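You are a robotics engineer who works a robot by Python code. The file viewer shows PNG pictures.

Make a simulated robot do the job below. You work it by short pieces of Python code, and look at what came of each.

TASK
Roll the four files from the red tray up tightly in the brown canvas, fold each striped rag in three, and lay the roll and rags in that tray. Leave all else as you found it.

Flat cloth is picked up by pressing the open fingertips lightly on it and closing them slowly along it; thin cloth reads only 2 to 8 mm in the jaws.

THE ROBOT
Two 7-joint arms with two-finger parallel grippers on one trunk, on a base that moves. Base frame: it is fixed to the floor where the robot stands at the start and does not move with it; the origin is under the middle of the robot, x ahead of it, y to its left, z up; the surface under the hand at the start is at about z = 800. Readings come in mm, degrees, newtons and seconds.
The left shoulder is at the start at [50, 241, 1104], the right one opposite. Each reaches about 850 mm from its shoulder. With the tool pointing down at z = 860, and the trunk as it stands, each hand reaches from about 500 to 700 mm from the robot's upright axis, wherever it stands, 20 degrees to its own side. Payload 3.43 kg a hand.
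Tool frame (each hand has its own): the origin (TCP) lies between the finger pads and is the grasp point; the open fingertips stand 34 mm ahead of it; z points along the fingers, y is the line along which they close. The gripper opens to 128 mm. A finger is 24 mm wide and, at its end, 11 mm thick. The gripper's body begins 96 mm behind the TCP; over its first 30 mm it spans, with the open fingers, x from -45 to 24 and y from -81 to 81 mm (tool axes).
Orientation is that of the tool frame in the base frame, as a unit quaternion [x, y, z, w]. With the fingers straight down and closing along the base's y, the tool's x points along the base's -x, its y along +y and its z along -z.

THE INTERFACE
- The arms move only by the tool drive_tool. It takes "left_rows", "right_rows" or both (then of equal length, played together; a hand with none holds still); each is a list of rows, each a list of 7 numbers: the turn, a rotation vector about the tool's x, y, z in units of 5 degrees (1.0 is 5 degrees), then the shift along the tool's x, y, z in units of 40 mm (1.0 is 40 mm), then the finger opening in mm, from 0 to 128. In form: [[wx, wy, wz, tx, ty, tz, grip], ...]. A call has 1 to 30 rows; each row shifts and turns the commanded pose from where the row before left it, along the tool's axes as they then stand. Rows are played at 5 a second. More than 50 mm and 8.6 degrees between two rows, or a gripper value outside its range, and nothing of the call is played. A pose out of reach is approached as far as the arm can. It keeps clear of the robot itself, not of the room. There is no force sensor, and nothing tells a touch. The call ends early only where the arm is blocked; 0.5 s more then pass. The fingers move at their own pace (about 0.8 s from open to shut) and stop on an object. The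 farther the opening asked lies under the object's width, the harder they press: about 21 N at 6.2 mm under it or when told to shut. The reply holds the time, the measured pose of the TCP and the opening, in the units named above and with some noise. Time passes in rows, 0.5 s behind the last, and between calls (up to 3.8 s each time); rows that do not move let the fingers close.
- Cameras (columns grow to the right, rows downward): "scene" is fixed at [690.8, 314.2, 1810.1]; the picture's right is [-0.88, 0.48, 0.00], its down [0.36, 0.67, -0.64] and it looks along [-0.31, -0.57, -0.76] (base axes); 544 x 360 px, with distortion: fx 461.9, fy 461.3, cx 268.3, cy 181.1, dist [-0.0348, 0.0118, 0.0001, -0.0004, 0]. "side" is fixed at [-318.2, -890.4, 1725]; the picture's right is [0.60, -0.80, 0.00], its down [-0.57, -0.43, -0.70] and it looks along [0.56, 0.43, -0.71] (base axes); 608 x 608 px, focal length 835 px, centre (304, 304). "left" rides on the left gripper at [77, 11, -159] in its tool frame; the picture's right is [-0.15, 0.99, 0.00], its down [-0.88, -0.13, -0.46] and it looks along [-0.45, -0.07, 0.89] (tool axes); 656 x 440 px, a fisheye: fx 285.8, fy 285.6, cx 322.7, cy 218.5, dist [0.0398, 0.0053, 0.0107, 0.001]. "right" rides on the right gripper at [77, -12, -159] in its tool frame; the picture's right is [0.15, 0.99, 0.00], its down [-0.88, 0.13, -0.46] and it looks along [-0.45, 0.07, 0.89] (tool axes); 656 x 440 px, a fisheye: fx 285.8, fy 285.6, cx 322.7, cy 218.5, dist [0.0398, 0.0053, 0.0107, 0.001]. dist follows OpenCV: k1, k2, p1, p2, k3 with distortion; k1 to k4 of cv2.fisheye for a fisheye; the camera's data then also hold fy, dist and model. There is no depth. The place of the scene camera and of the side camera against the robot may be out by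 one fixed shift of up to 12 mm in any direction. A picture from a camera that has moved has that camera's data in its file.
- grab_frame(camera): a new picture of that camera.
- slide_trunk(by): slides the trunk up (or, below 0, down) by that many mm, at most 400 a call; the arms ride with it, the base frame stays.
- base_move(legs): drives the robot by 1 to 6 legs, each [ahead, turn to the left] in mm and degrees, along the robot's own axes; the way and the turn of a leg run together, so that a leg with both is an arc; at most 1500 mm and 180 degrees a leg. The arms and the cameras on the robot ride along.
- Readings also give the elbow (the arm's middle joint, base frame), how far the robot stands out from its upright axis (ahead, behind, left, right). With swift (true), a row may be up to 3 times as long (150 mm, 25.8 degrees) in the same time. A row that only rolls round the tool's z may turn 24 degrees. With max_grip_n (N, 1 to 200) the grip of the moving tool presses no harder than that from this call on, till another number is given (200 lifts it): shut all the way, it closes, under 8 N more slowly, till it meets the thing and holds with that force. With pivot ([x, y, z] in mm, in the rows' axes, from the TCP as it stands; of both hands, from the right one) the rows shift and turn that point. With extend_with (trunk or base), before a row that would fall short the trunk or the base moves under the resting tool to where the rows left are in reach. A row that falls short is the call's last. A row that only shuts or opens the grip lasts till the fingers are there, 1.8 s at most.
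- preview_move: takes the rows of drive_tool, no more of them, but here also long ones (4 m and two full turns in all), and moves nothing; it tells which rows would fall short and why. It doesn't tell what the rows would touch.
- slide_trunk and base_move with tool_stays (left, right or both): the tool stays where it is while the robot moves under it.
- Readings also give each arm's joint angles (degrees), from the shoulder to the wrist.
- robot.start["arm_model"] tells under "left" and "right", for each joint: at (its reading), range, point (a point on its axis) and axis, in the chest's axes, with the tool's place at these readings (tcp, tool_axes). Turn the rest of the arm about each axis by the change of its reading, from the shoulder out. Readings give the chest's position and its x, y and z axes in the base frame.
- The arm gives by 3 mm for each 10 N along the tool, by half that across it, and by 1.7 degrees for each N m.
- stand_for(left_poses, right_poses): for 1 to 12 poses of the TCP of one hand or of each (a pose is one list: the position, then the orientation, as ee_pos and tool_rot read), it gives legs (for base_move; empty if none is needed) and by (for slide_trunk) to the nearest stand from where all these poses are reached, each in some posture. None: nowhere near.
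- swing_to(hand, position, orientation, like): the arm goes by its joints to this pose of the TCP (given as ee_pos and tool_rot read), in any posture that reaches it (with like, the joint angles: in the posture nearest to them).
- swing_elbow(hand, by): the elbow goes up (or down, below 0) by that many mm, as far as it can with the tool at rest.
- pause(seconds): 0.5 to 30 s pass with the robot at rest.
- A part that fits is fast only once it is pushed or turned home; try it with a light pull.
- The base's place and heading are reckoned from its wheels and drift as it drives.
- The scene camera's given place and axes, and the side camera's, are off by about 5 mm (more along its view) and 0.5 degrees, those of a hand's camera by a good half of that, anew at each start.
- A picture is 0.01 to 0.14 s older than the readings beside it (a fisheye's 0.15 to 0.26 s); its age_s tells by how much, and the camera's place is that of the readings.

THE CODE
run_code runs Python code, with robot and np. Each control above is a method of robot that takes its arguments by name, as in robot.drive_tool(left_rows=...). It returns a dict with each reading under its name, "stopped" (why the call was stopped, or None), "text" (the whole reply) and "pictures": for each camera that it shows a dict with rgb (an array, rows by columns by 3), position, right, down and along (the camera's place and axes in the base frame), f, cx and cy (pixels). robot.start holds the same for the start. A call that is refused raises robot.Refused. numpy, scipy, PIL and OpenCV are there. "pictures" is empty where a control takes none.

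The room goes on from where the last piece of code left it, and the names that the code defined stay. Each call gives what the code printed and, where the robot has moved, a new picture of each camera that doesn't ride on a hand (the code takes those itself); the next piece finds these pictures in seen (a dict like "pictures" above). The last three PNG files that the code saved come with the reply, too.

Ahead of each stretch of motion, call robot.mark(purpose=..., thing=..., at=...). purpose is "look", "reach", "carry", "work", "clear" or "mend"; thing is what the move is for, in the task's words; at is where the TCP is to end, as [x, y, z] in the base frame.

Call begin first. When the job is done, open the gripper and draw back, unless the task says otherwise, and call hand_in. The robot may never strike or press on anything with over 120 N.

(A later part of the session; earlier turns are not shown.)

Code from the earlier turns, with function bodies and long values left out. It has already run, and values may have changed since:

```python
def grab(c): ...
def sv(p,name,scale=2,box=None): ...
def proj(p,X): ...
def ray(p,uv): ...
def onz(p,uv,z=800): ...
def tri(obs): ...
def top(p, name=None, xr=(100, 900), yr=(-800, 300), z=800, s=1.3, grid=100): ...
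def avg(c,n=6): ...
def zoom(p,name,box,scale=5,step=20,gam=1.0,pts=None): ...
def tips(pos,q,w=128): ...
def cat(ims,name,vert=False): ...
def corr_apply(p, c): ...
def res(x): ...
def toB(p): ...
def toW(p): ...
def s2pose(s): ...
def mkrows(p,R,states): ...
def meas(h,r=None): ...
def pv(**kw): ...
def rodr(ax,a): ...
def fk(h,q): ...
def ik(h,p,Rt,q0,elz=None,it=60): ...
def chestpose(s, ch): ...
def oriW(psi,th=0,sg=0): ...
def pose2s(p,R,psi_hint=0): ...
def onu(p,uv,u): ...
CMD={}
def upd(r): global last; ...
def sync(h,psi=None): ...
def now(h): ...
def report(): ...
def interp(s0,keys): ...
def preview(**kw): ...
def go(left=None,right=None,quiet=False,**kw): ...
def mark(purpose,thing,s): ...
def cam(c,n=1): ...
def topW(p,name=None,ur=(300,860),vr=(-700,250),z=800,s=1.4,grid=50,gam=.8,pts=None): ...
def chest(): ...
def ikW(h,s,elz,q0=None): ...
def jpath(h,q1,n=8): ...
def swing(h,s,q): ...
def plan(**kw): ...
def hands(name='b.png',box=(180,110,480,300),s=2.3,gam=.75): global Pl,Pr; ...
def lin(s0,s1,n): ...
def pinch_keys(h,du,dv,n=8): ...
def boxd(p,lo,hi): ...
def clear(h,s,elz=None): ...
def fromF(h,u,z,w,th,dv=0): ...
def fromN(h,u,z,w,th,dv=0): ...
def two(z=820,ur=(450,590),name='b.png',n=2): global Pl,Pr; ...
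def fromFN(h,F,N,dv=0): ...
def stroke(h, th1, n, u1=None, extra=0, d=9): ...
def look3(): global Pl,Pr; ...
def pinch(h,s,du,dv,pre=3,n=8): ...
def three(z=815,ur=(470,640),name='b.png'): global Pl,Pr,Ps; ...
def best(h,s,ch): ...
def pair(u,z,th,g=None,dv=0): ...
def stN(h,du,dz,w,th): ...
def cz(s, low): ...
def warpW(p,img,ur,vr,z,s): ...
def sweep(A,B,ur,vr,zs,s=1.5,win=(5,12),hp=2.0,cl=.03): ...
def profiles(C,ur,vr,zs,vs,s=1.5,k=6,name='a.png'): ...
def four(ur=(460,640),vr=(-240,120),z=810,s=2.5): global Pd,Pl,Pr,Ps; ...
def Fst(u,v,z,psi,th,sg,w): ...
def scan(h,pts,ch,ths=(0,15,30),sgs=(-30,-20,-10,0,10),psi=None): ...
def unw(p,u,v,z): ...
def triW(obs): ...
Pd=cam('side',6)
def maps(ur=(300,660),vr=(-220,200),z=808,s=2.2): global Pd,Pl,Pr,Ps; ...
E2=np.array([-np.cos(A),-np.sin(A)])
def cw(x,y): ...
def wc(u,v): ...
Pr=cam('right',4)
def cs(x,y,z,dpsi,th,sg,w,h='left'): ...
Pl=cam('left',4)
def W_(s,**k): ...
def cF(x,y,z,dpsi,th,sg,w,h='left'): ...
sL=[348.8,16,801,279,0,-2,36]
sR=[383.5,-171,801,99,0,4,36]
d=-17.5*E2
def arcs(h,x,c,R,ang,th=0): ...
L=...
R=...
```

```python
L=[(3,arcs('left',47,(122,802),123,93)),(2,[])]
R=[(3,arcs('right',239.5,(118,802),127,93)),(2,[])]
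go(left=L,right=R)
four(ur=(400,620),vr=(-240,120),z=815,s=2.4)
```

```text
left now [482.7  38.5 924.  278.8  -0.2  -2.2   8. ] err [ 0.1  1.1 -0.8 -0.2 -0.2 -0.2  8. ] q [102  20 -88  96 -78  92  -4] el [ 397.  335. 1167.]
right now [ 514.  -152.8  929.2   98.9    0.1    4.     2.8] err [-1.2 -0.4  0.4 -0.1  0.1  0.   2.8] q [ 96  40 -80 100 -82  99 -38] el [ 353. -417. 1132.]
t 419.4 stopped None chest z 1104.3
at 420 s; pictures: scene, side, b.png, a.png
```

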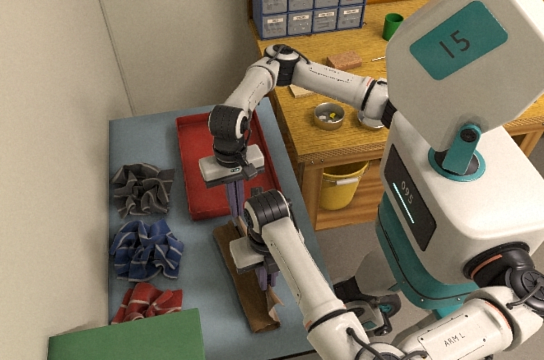

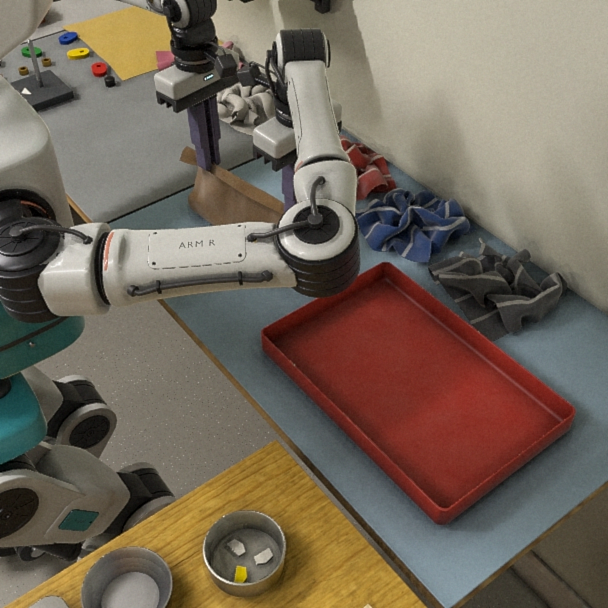

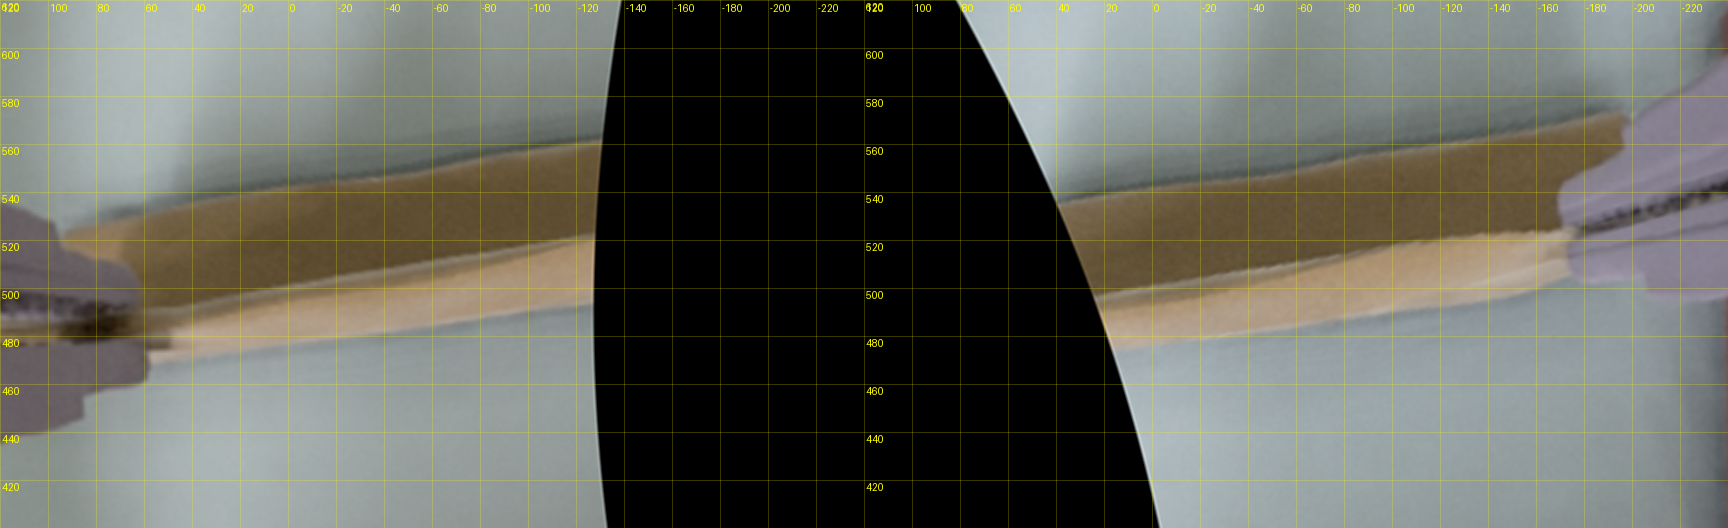

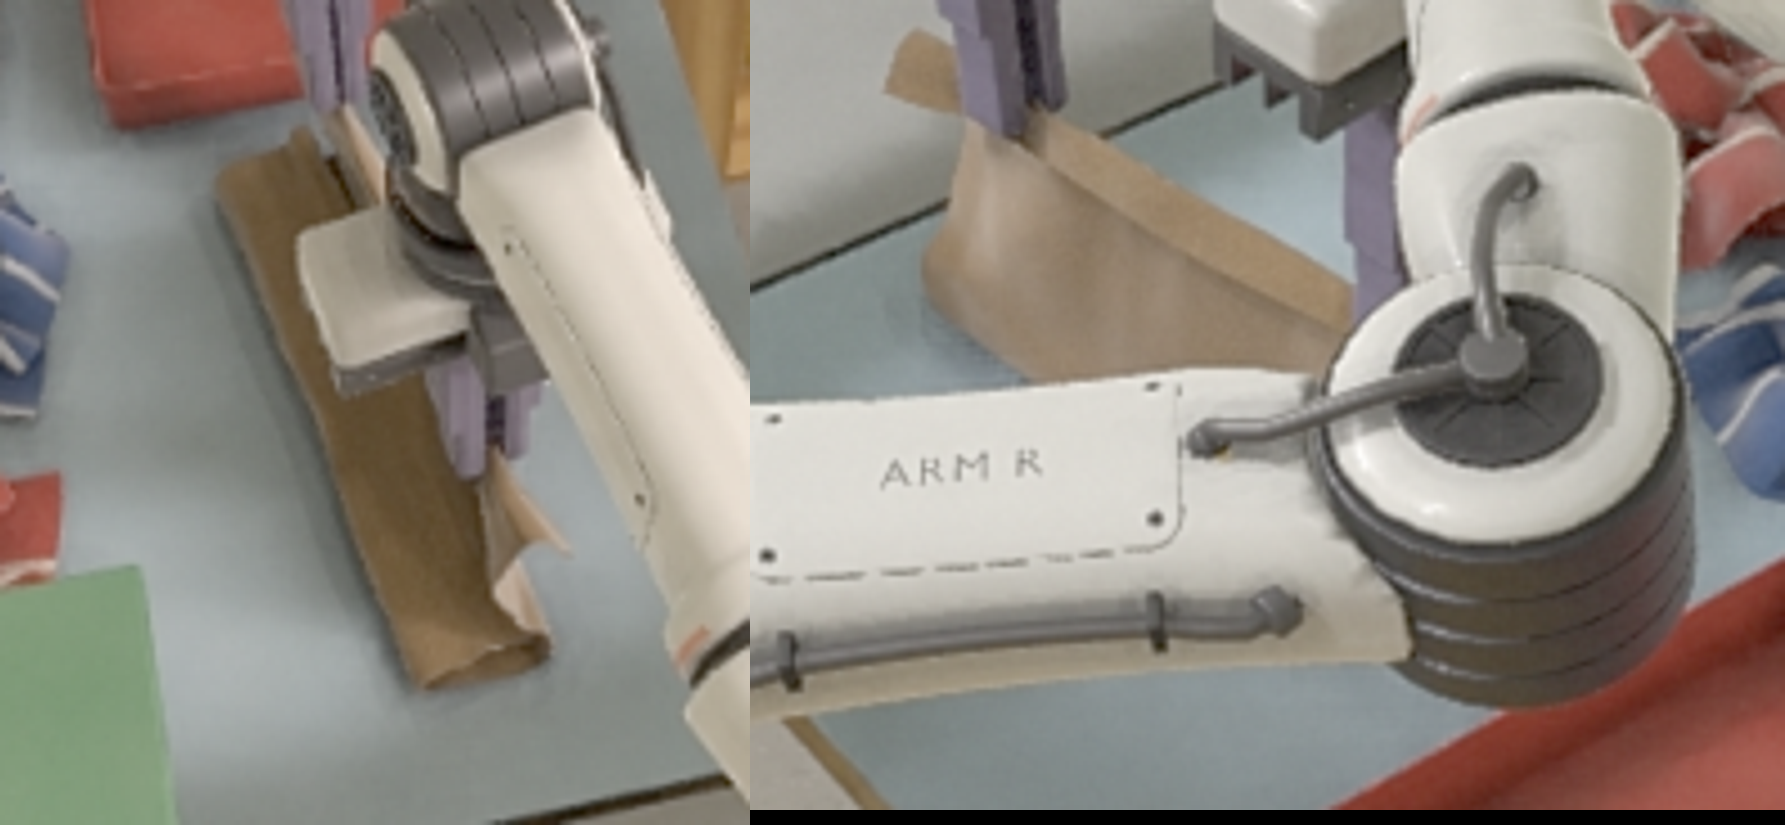

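```python
L=[(2,arcs('left',47,(120,823),R_,a)) for a,R_ in((112,101),(133,101),(154,101),(174,101))]+[(2,cs(47,19,814,9,0,-2,0)),(1,cs(47,20,807,9,0,-2,0)),(2,[])]
R=[(2,arcs('right',239.5,(116,824),R_,a)) for a,R_ in((112,104),(133,104),(154,104),(174,104))]+[(2,cs(239.5,12,815,9,0,4,0,'right')),(1,cs(239.5,13,807,9,0,4,0,'right')),(2,[])]
for n,s in L[:-1]: print(np.round(s),clear('left',s)['shelf'])
preview(left=L,right=R)
go(left=L,right=R)
four(ur=(440,660),vr=(-240,120),z=812,s=2.4)
```

```text
[516.  42. 917. 279.   0.  -2.   0.] 68
[546.  47. 897. 279.   0.  -2.   0.] 64
[568.  50. 867. 279.   0.  -2.   0.] 49
[578.  52. 834. 279.   0.  -2.   0.] 42
[578.  52. 814. 279.   0.  -2.   0.] 43
[577.  52. 807. 279.   0.  -2.   0.] 44
13 rows: ['every row is in reach']
left now [578.1  52.9 806.2 278.8  -0.1  -2.1   8. ] err [ 0.9  1.4 -0.8 -0.2 -0.1 -0.1  8. ] q [ 90  15 -95  74 -88  83 -22] el [ 409.  310. 1102.]
right now [ 611.6 -138.1  807.    98.9    0.1    4.     2.8] err [-1.  -0.3 -0.  -0.1  0.1  0.   2.8] q [ 84  27 -86  73 -92  87 -53] el [ 387. -357. 1078.]
t 422.2 stopped None chest z 1104.3
at 422 s; pictures: scene, side, b.png, a.png
```

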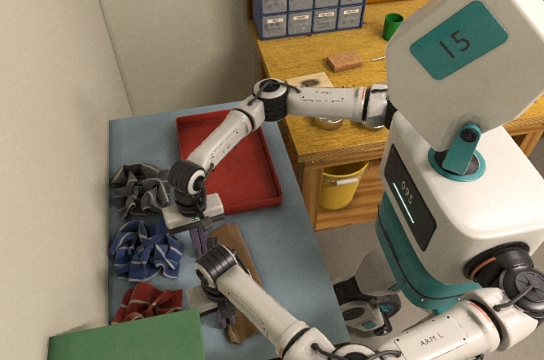

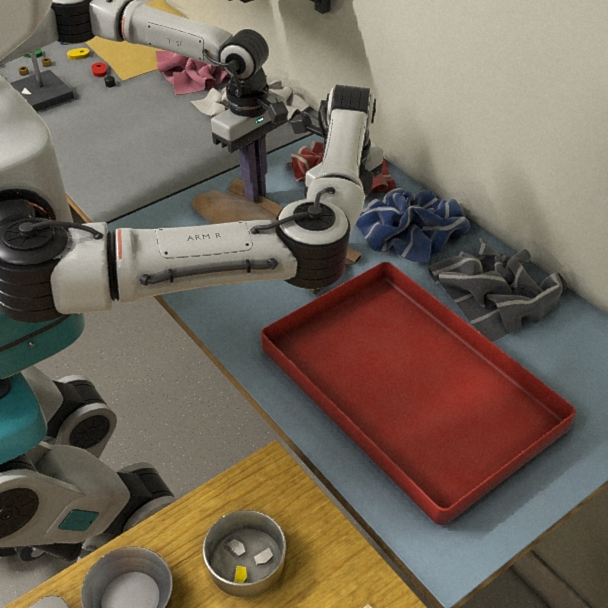

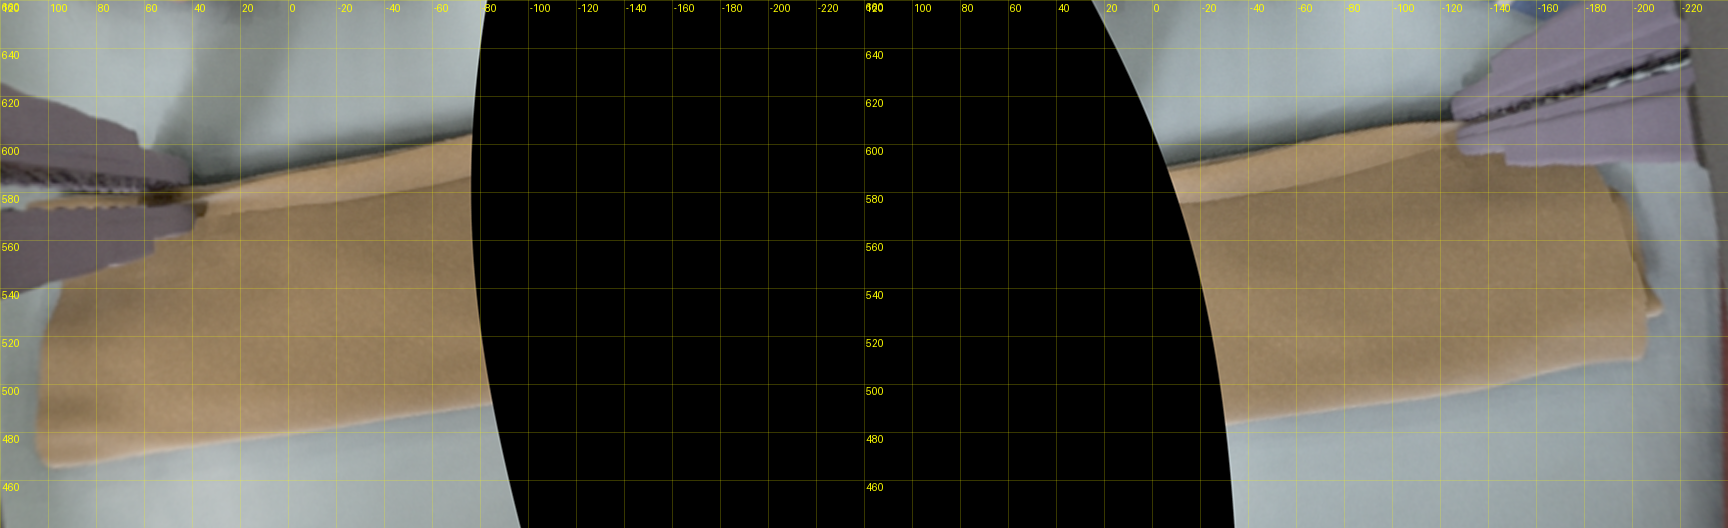

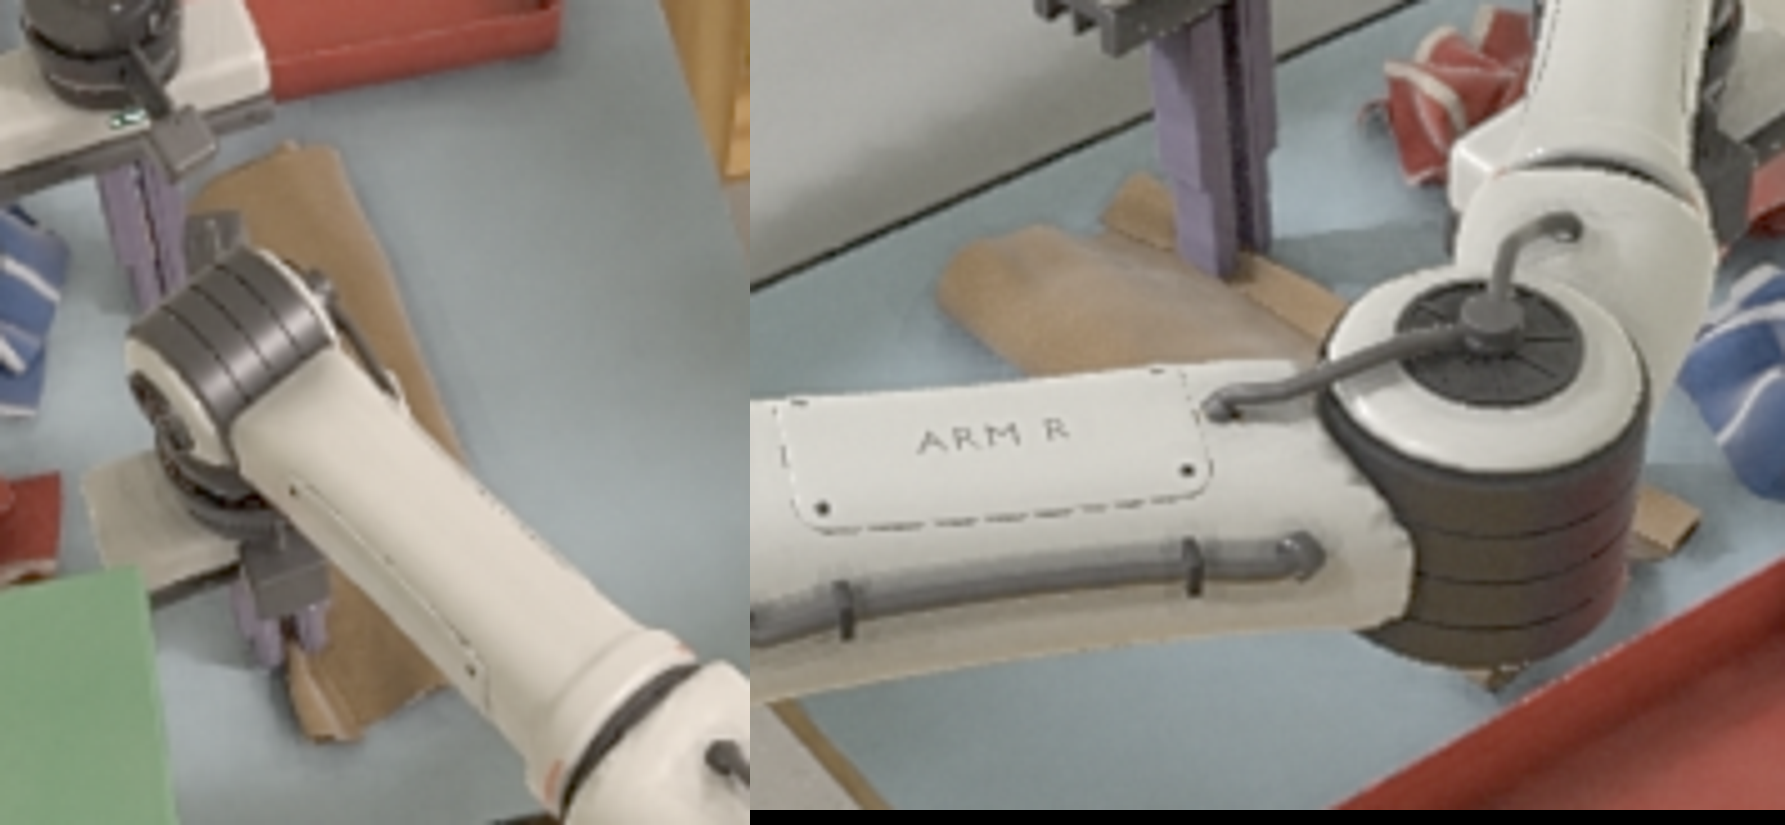

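```python
gL=cs(35,93,846,9,0,-2,84); gR=cs(246,88,846,9,0,3,84,'right'); print(gL,gR)
L=[(2,cs(47,10,807,9,0,-2,28)),(1,[]),(2,cs(47,10,842,9,0,-2,32)),(4,gL),(1,[])]
R=[(2,cs(239.5,1,807,9,0,4,26,'right')),(1,[]),(2,cs(239.5,1,842,9,0,4,30,'right')),(4,gR),(1,[])]
preview(left=L,right=R)
mark('reach','canvas roll',W_(gL,z=803))
go(left=L,right=R)
four(ur=(440,660),vr=(-240,120),z=815,s=2.4)
ur=(450,650);vr=(-110,20);zs=np.arange(795,850,1.)
C=sweep(Pl,Pr,ur,vr,zs); profiles(C,ur,vr,zs,(-15,-45,-75),k=5,name='c.png')
```

```text
[np.float64(503.1948540968781), np.float64(52.63816954727912), 846, 279, 0, -2, 84] [np.float64(539.3277191620356), np.float64(-155.30513056643727), 846, 99, 0, 3, 84]
10 rows: ['every row is in reach']
left now [503.6  54.2 845.1 278.8  -0.2  -2.2  84.2] err [ 0.4  1.6 -0.9 -0.2 -0.2 -0.2  0.2] q [ 95  22 -94  95 -85  85  -8] el [ 399.  345. 1128.]
right now [ 537.5 -156.1  846.5   98.9    0.3    3.    84. ] err [-1.9 -0.7  0.5 -0.1  0.3 -0.   0. ] q [ 88  39 -86  96 -90  91 -42] el [ 358. -411. 1098.]
t 424.7 stopped None chest z 1104.2
at 425 s; pictures: scene, side, b.png, a.png, c.png
```

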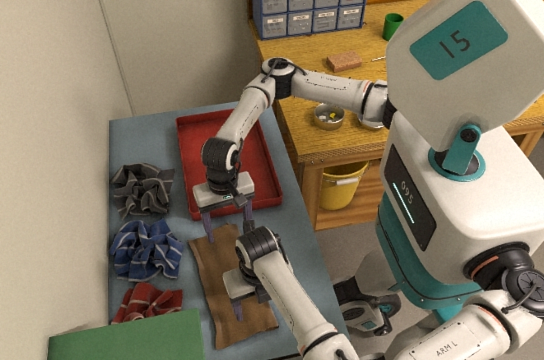

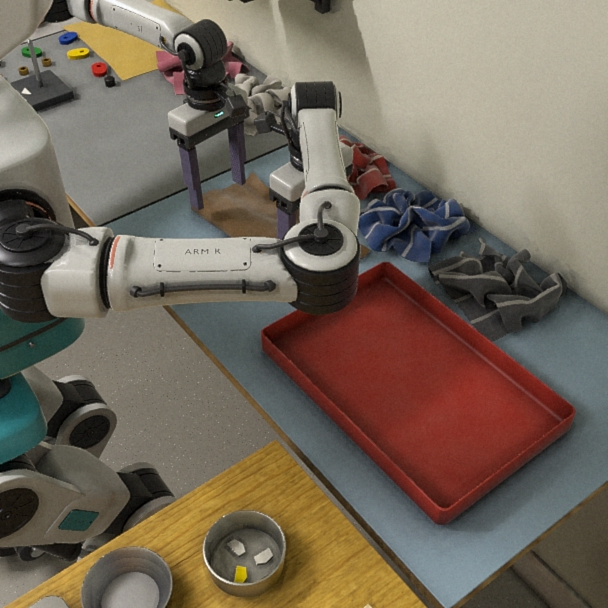

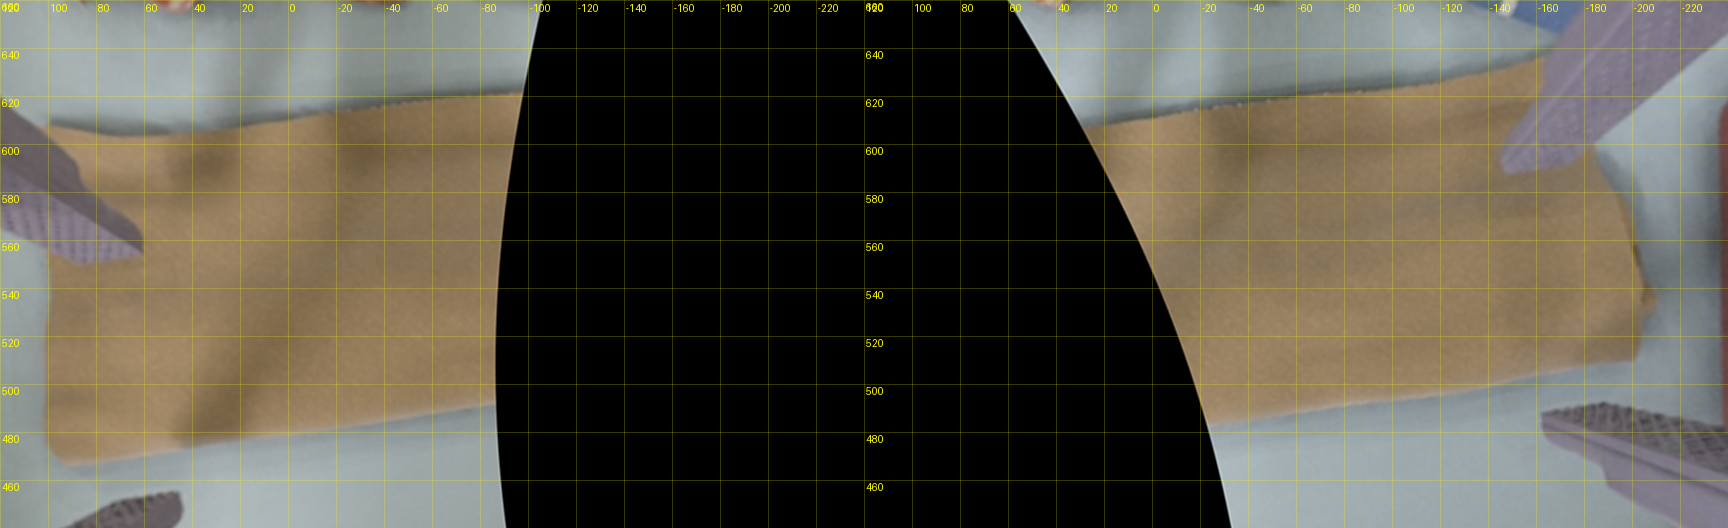

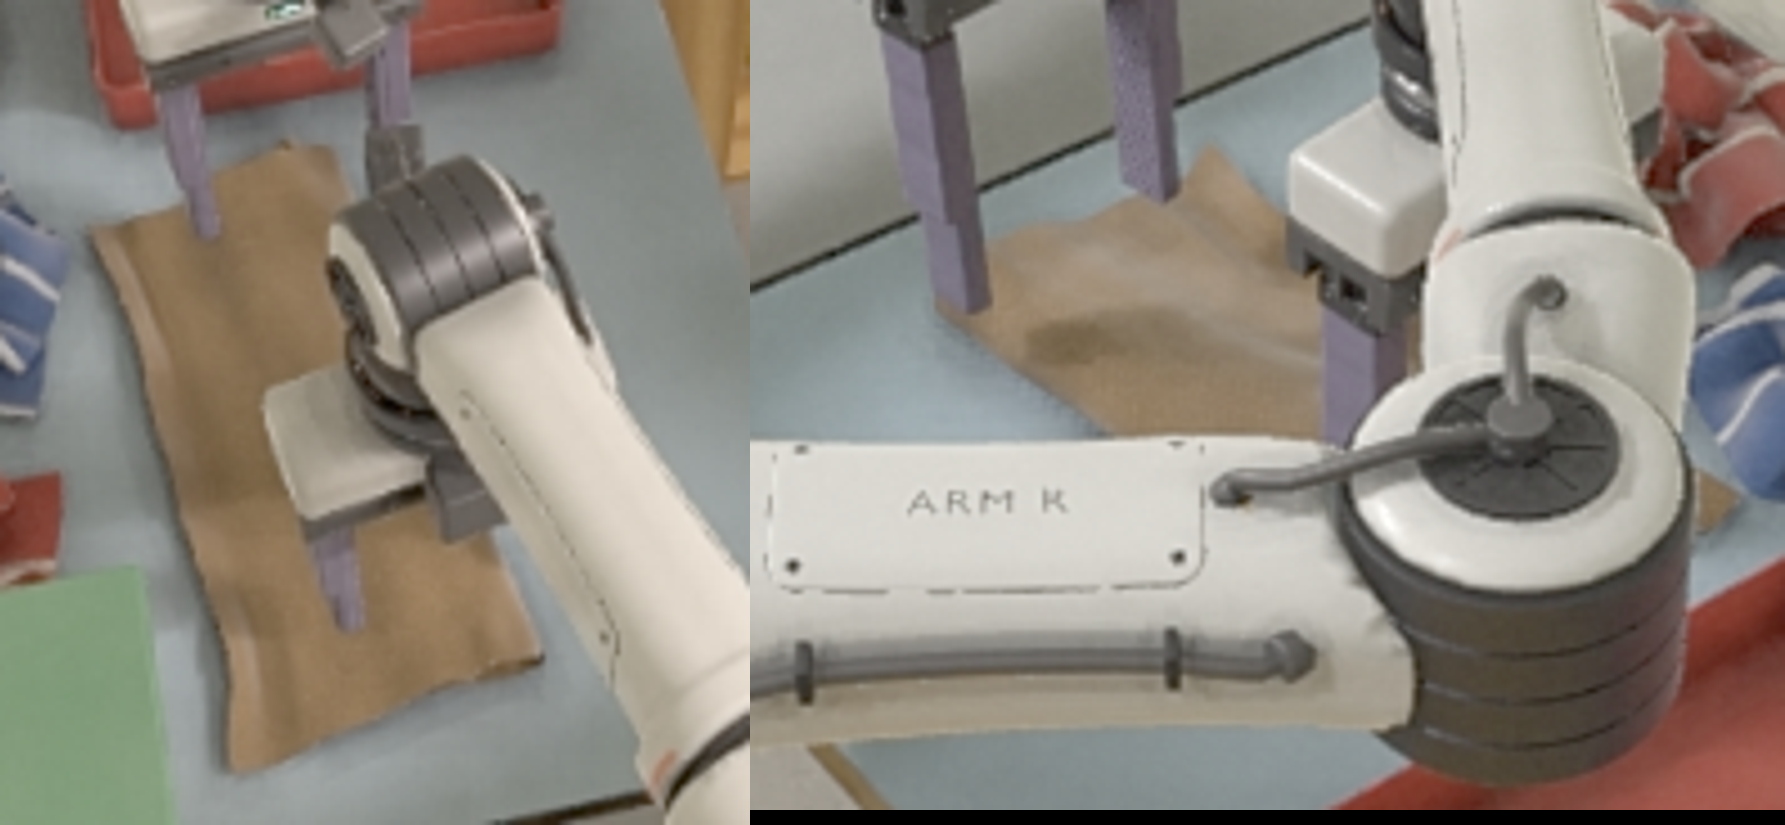

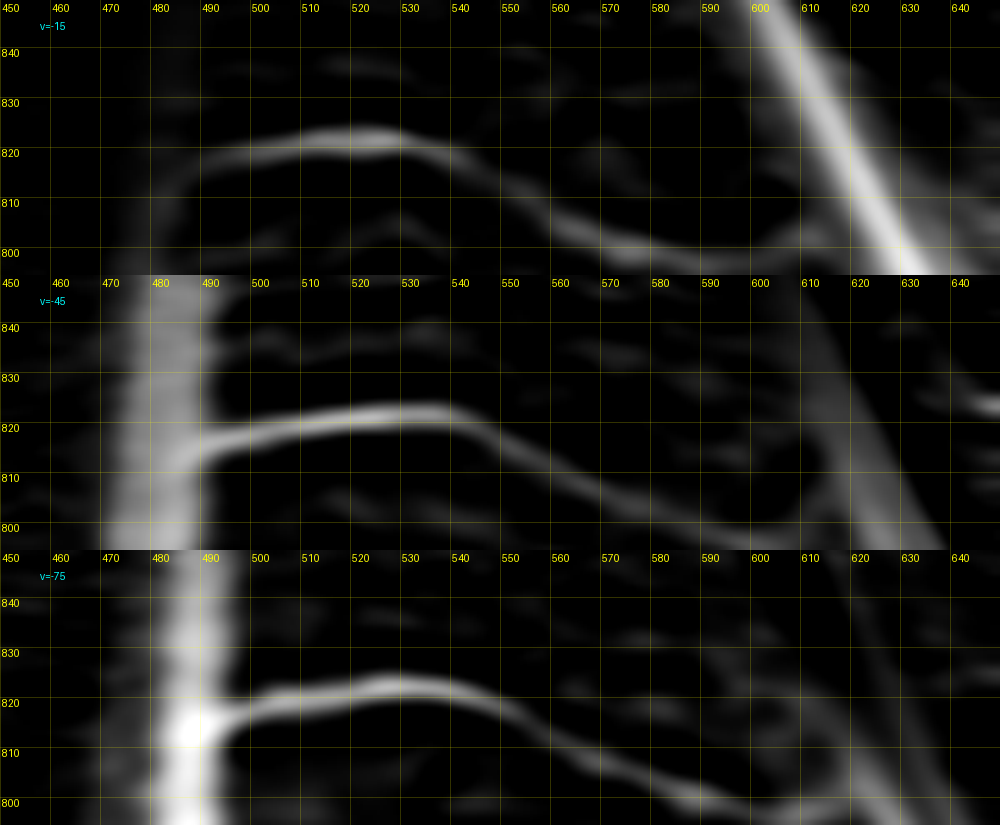

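```python
aL=cs(35,93,804.3,9,0,-2,84); aR=cs(246,90,804,9,0,3,84,'right')
bL=cs(35,102,804.3,9,0,-2,46); bR=cs(246,93,804,9,0,3,43,'right')
L=[(3,W_(aL,z=812)),(2,aL),(1,[])]+lin(aL,bL,7)+[(1,W_(bL,w=32)),(3,[])]
R=[(3,W_(aR,z=812)),(2,aR),(1,[])]+lin(aR,bR,7)+[(1,W_(bR,w=28)),(3,[])]
go(left=L,right=R,max_grip_n=5)
four(ur=(440,660),vr=(-240,120),z=815,s=2.4)
C=sweep(Pl,Pr,ur,vr,zs); profiles(C,ur,vr,zs,(-25,-50,-75),k=5,name='c.png')
```

```text
left now [494.4  52.  803.8 279.2   0.1  -2.2  30.4] err [ 0.1  0.7 -0.5  0.2  0.1 -0.2 -1.6] q [ 91  22 -97  97 -90  82  -5] el [ 400.  347. 1107.]
right now [ 533.3 -156.4  804.6   98.9    0.     3.2   34.2] err [-1.1 -0.4  0.6 -0.1  0.   0.2  6.2] q [ 84  39 -87  97 -93  87 -42] el [ 355. -414. 1079.]
t 431.5 stopped None chest z 1104.2
at 432 s; pictures: scene, side, b.png, a.png, c.png
```

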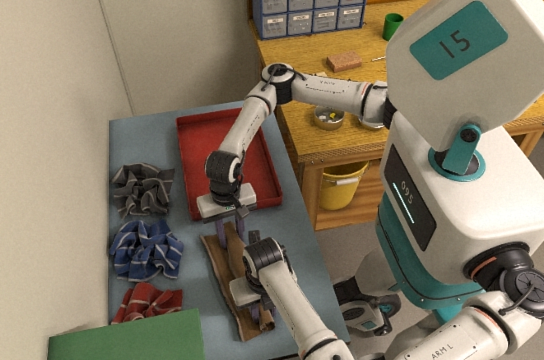

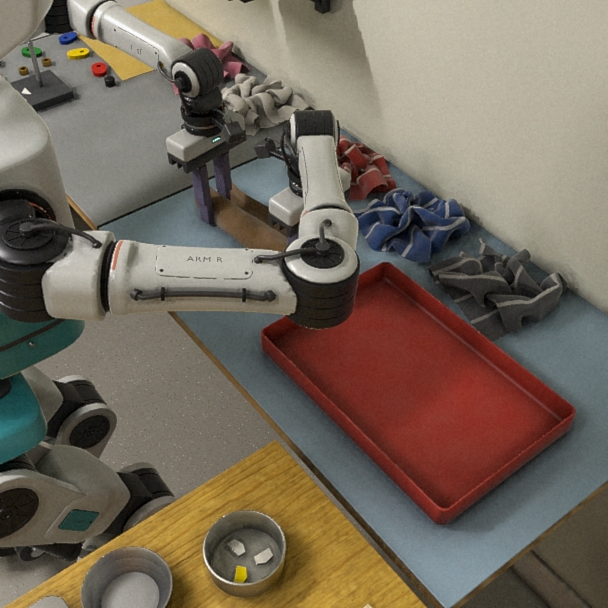

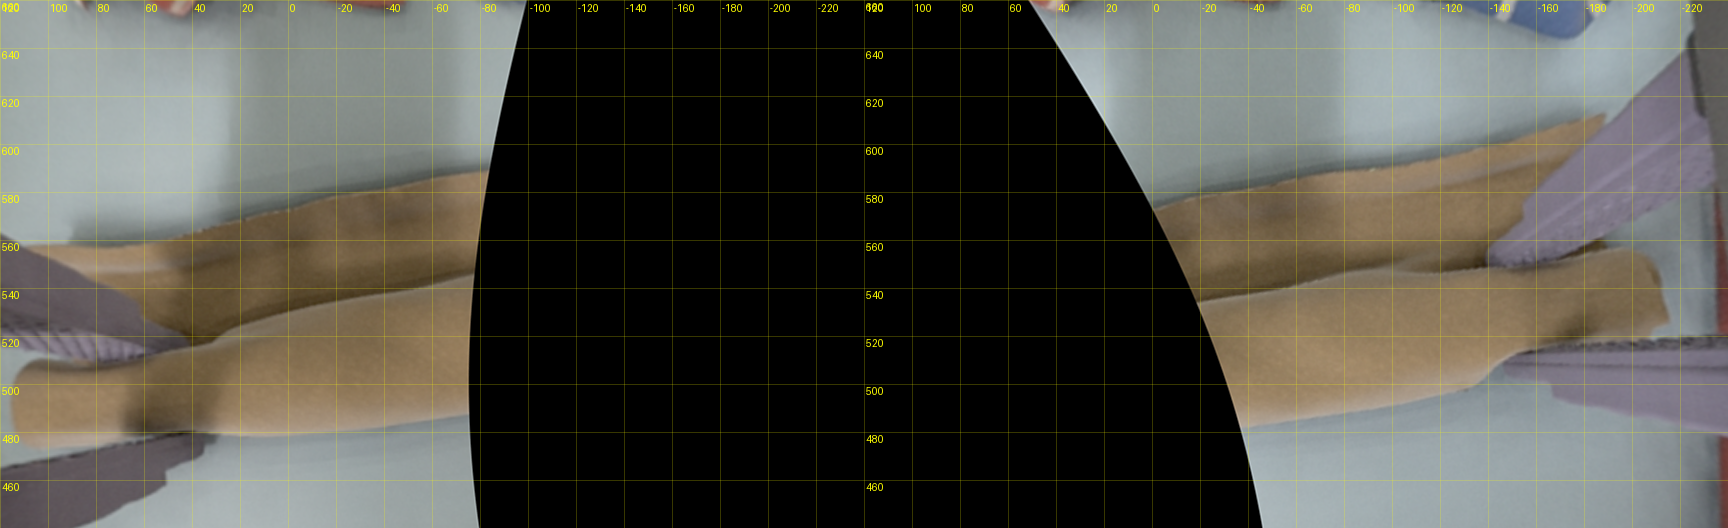

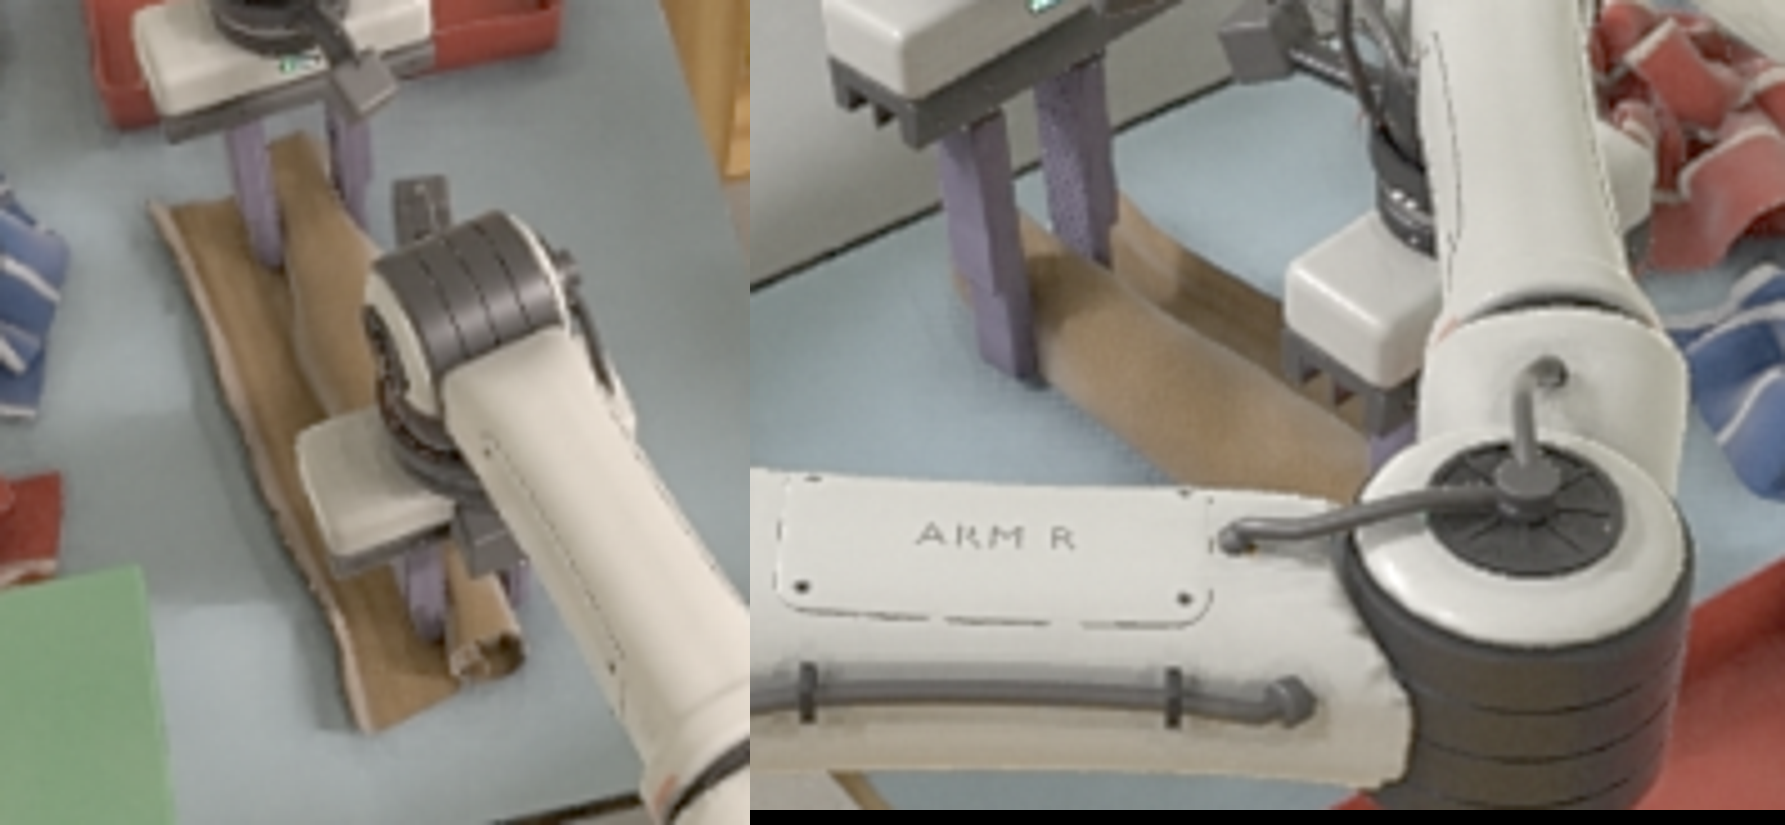

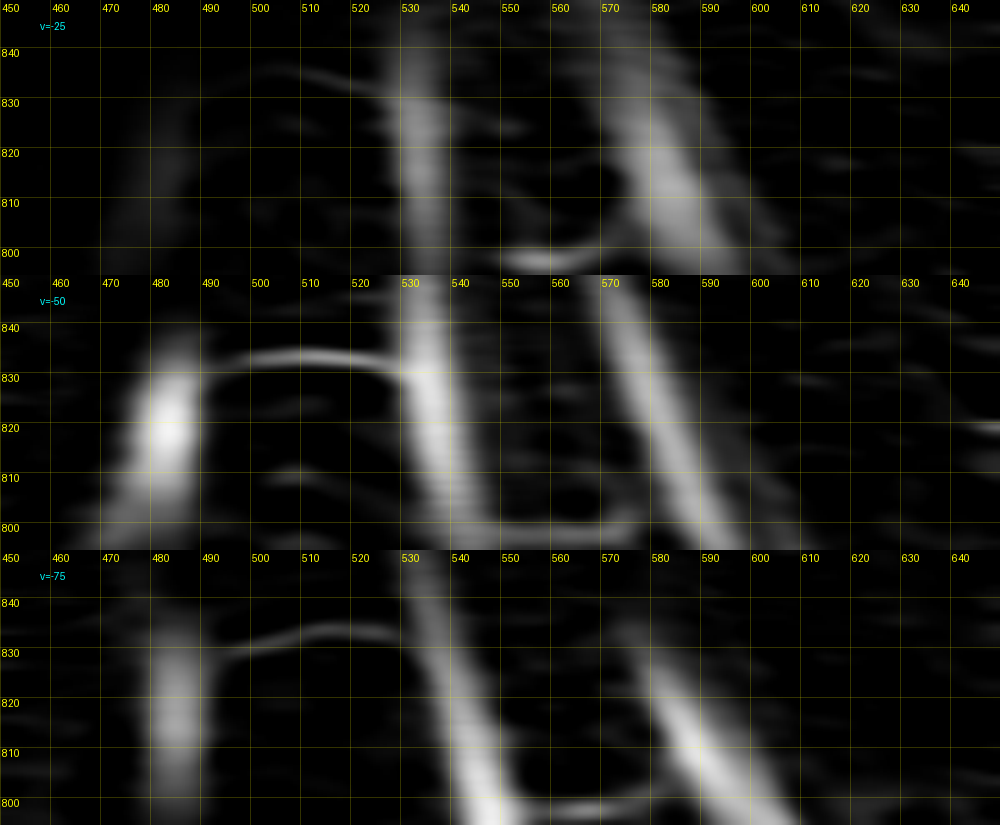

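```python
Ps=cam('scene',12)
cat([zoom(Ps,None,(232,300,288,350),14,0,.55),zoom(Pd,None,(180,175,260,245),10,0,.6)],'a.png')
cat([zoom(Pl,None,(230,60,430,290),4,0,.6),zoom(Pr,None,(230,60,430,290),4,0,.6)],'b.png')
```

```text
at 432 s; pictures: a.png, b.png
```

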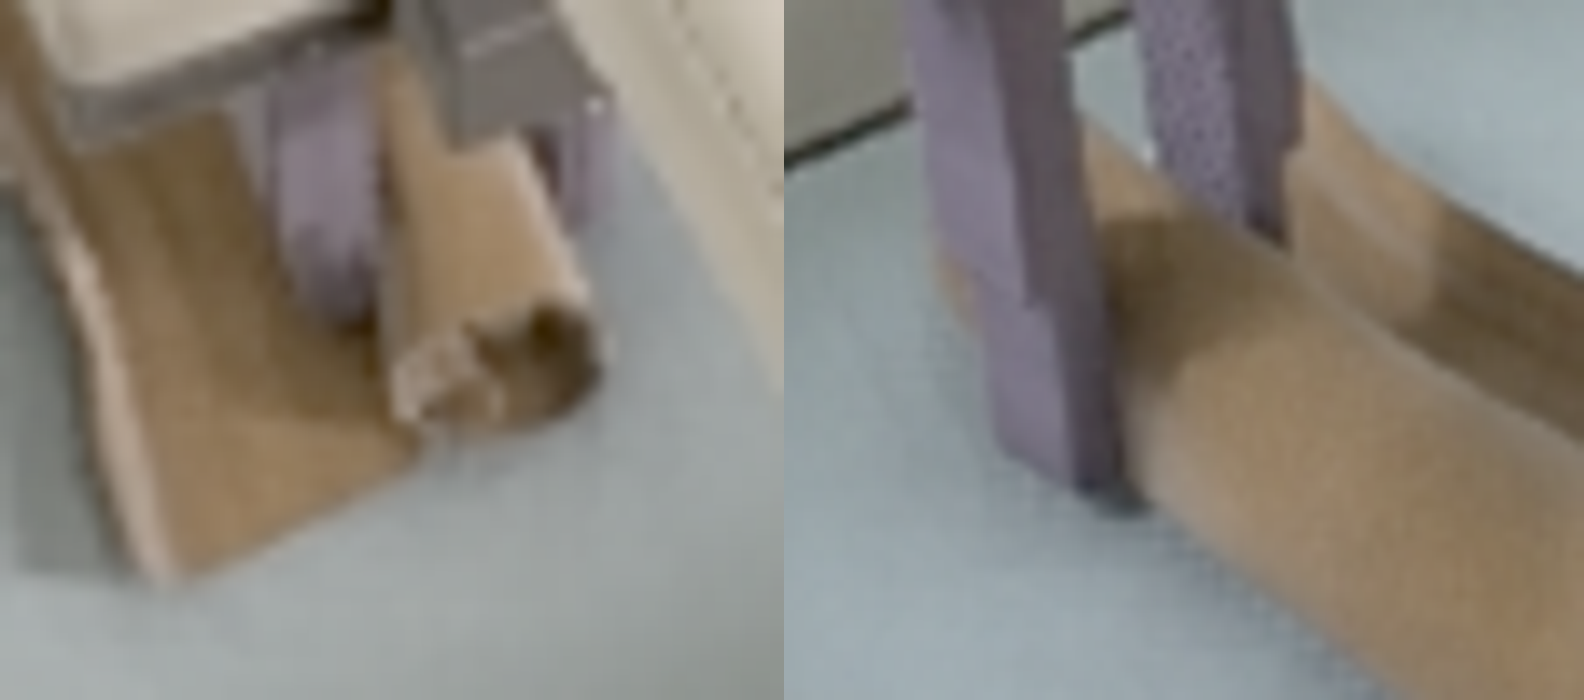

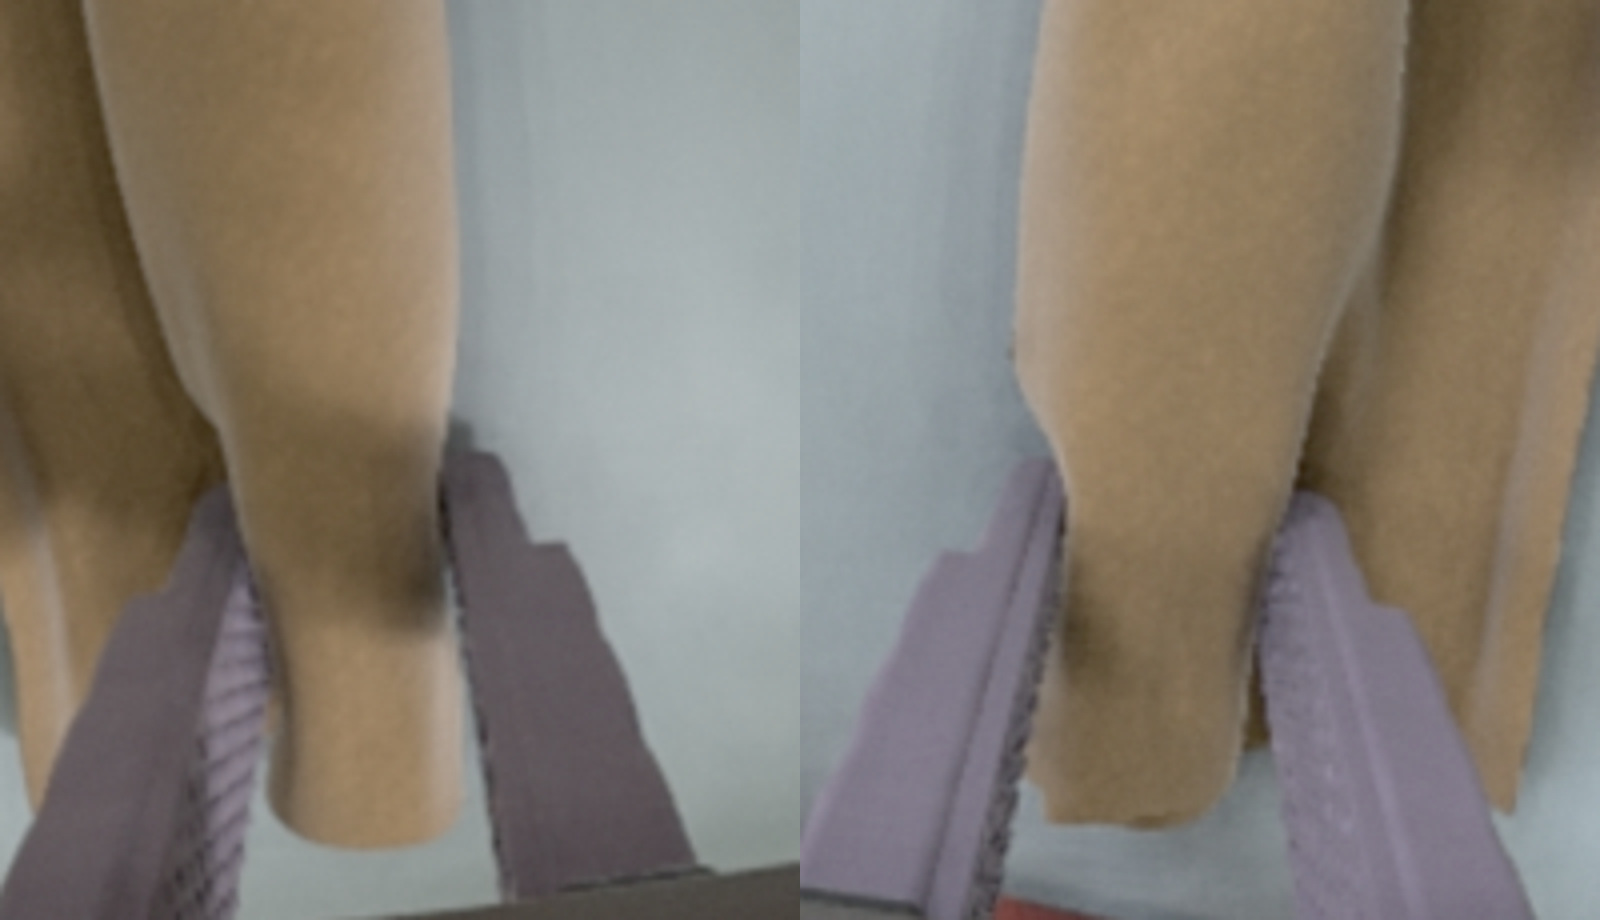

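```python
mark('carry','canvas roll',W_(bL,z=835))
go(left=[(1,W_(bL,w=15)),(3,[])],right=[(4,W_(bR,w=28))],max_grip_n=5)
go(left=[(2,W_(bL,w=15,z=809)),(4,W_(bL,w=15,z=832)),(2,[])],right=[(2,W_(bR,w=28,z=809)),(4,W_(bR,w=28,z=832)),(2,[])])
four(ur=(440,660),vr=(-240,120),z=845,s=2.4)
zs=np.arange(795,880,1.); C=sweep(Pl,Pr,ur,vr,zs); profiles(C,ur,vr,zs,(-35,-65),k=5,name='c.png')
```

```text
left now [494.4  51.9 804.1 278.9   0.1  -2.1  24.4] err [ 0.1  0.6 -0.2 -0.1  0.1 -0.1  9.4] q [ 91  22 -97  97 -90  82  -6] el [ 400.  346. 1107.]
right now [ 533.3 -156.4  804.6   99.1    0.     3.2   34.2] err [-1.1 -0.4  0.6  0.1  0.   0.2  6.2] q [ 84  39 -87  97 -93  87 -42] el [ 355. -414. 1079.]
t 432.9 stopped None chest z 1104.2
left now [494.5  52.7 831.  278.9   0.   -2.1  21.2] err [ 0.2  1.4 -1.  -0.1  0.  -0.1  6.2] q [ 93  22 -95  98 -87  84  -6] el [ 399.  347. 1120.]
right now [ 533.7 -156.5  832.3   98.9    0.     3.2   33.8] err [-0.7 -0.5  0.3 -0.1  0.   0.2  5.8] q [ 86  39 -86  97 -91  90 -41] el [ 356. -414. 1090.]
t 434.6 stopped None chest z 1104.2
at 435 s; pictures: scene, side, b.png, a.png, c.png
```

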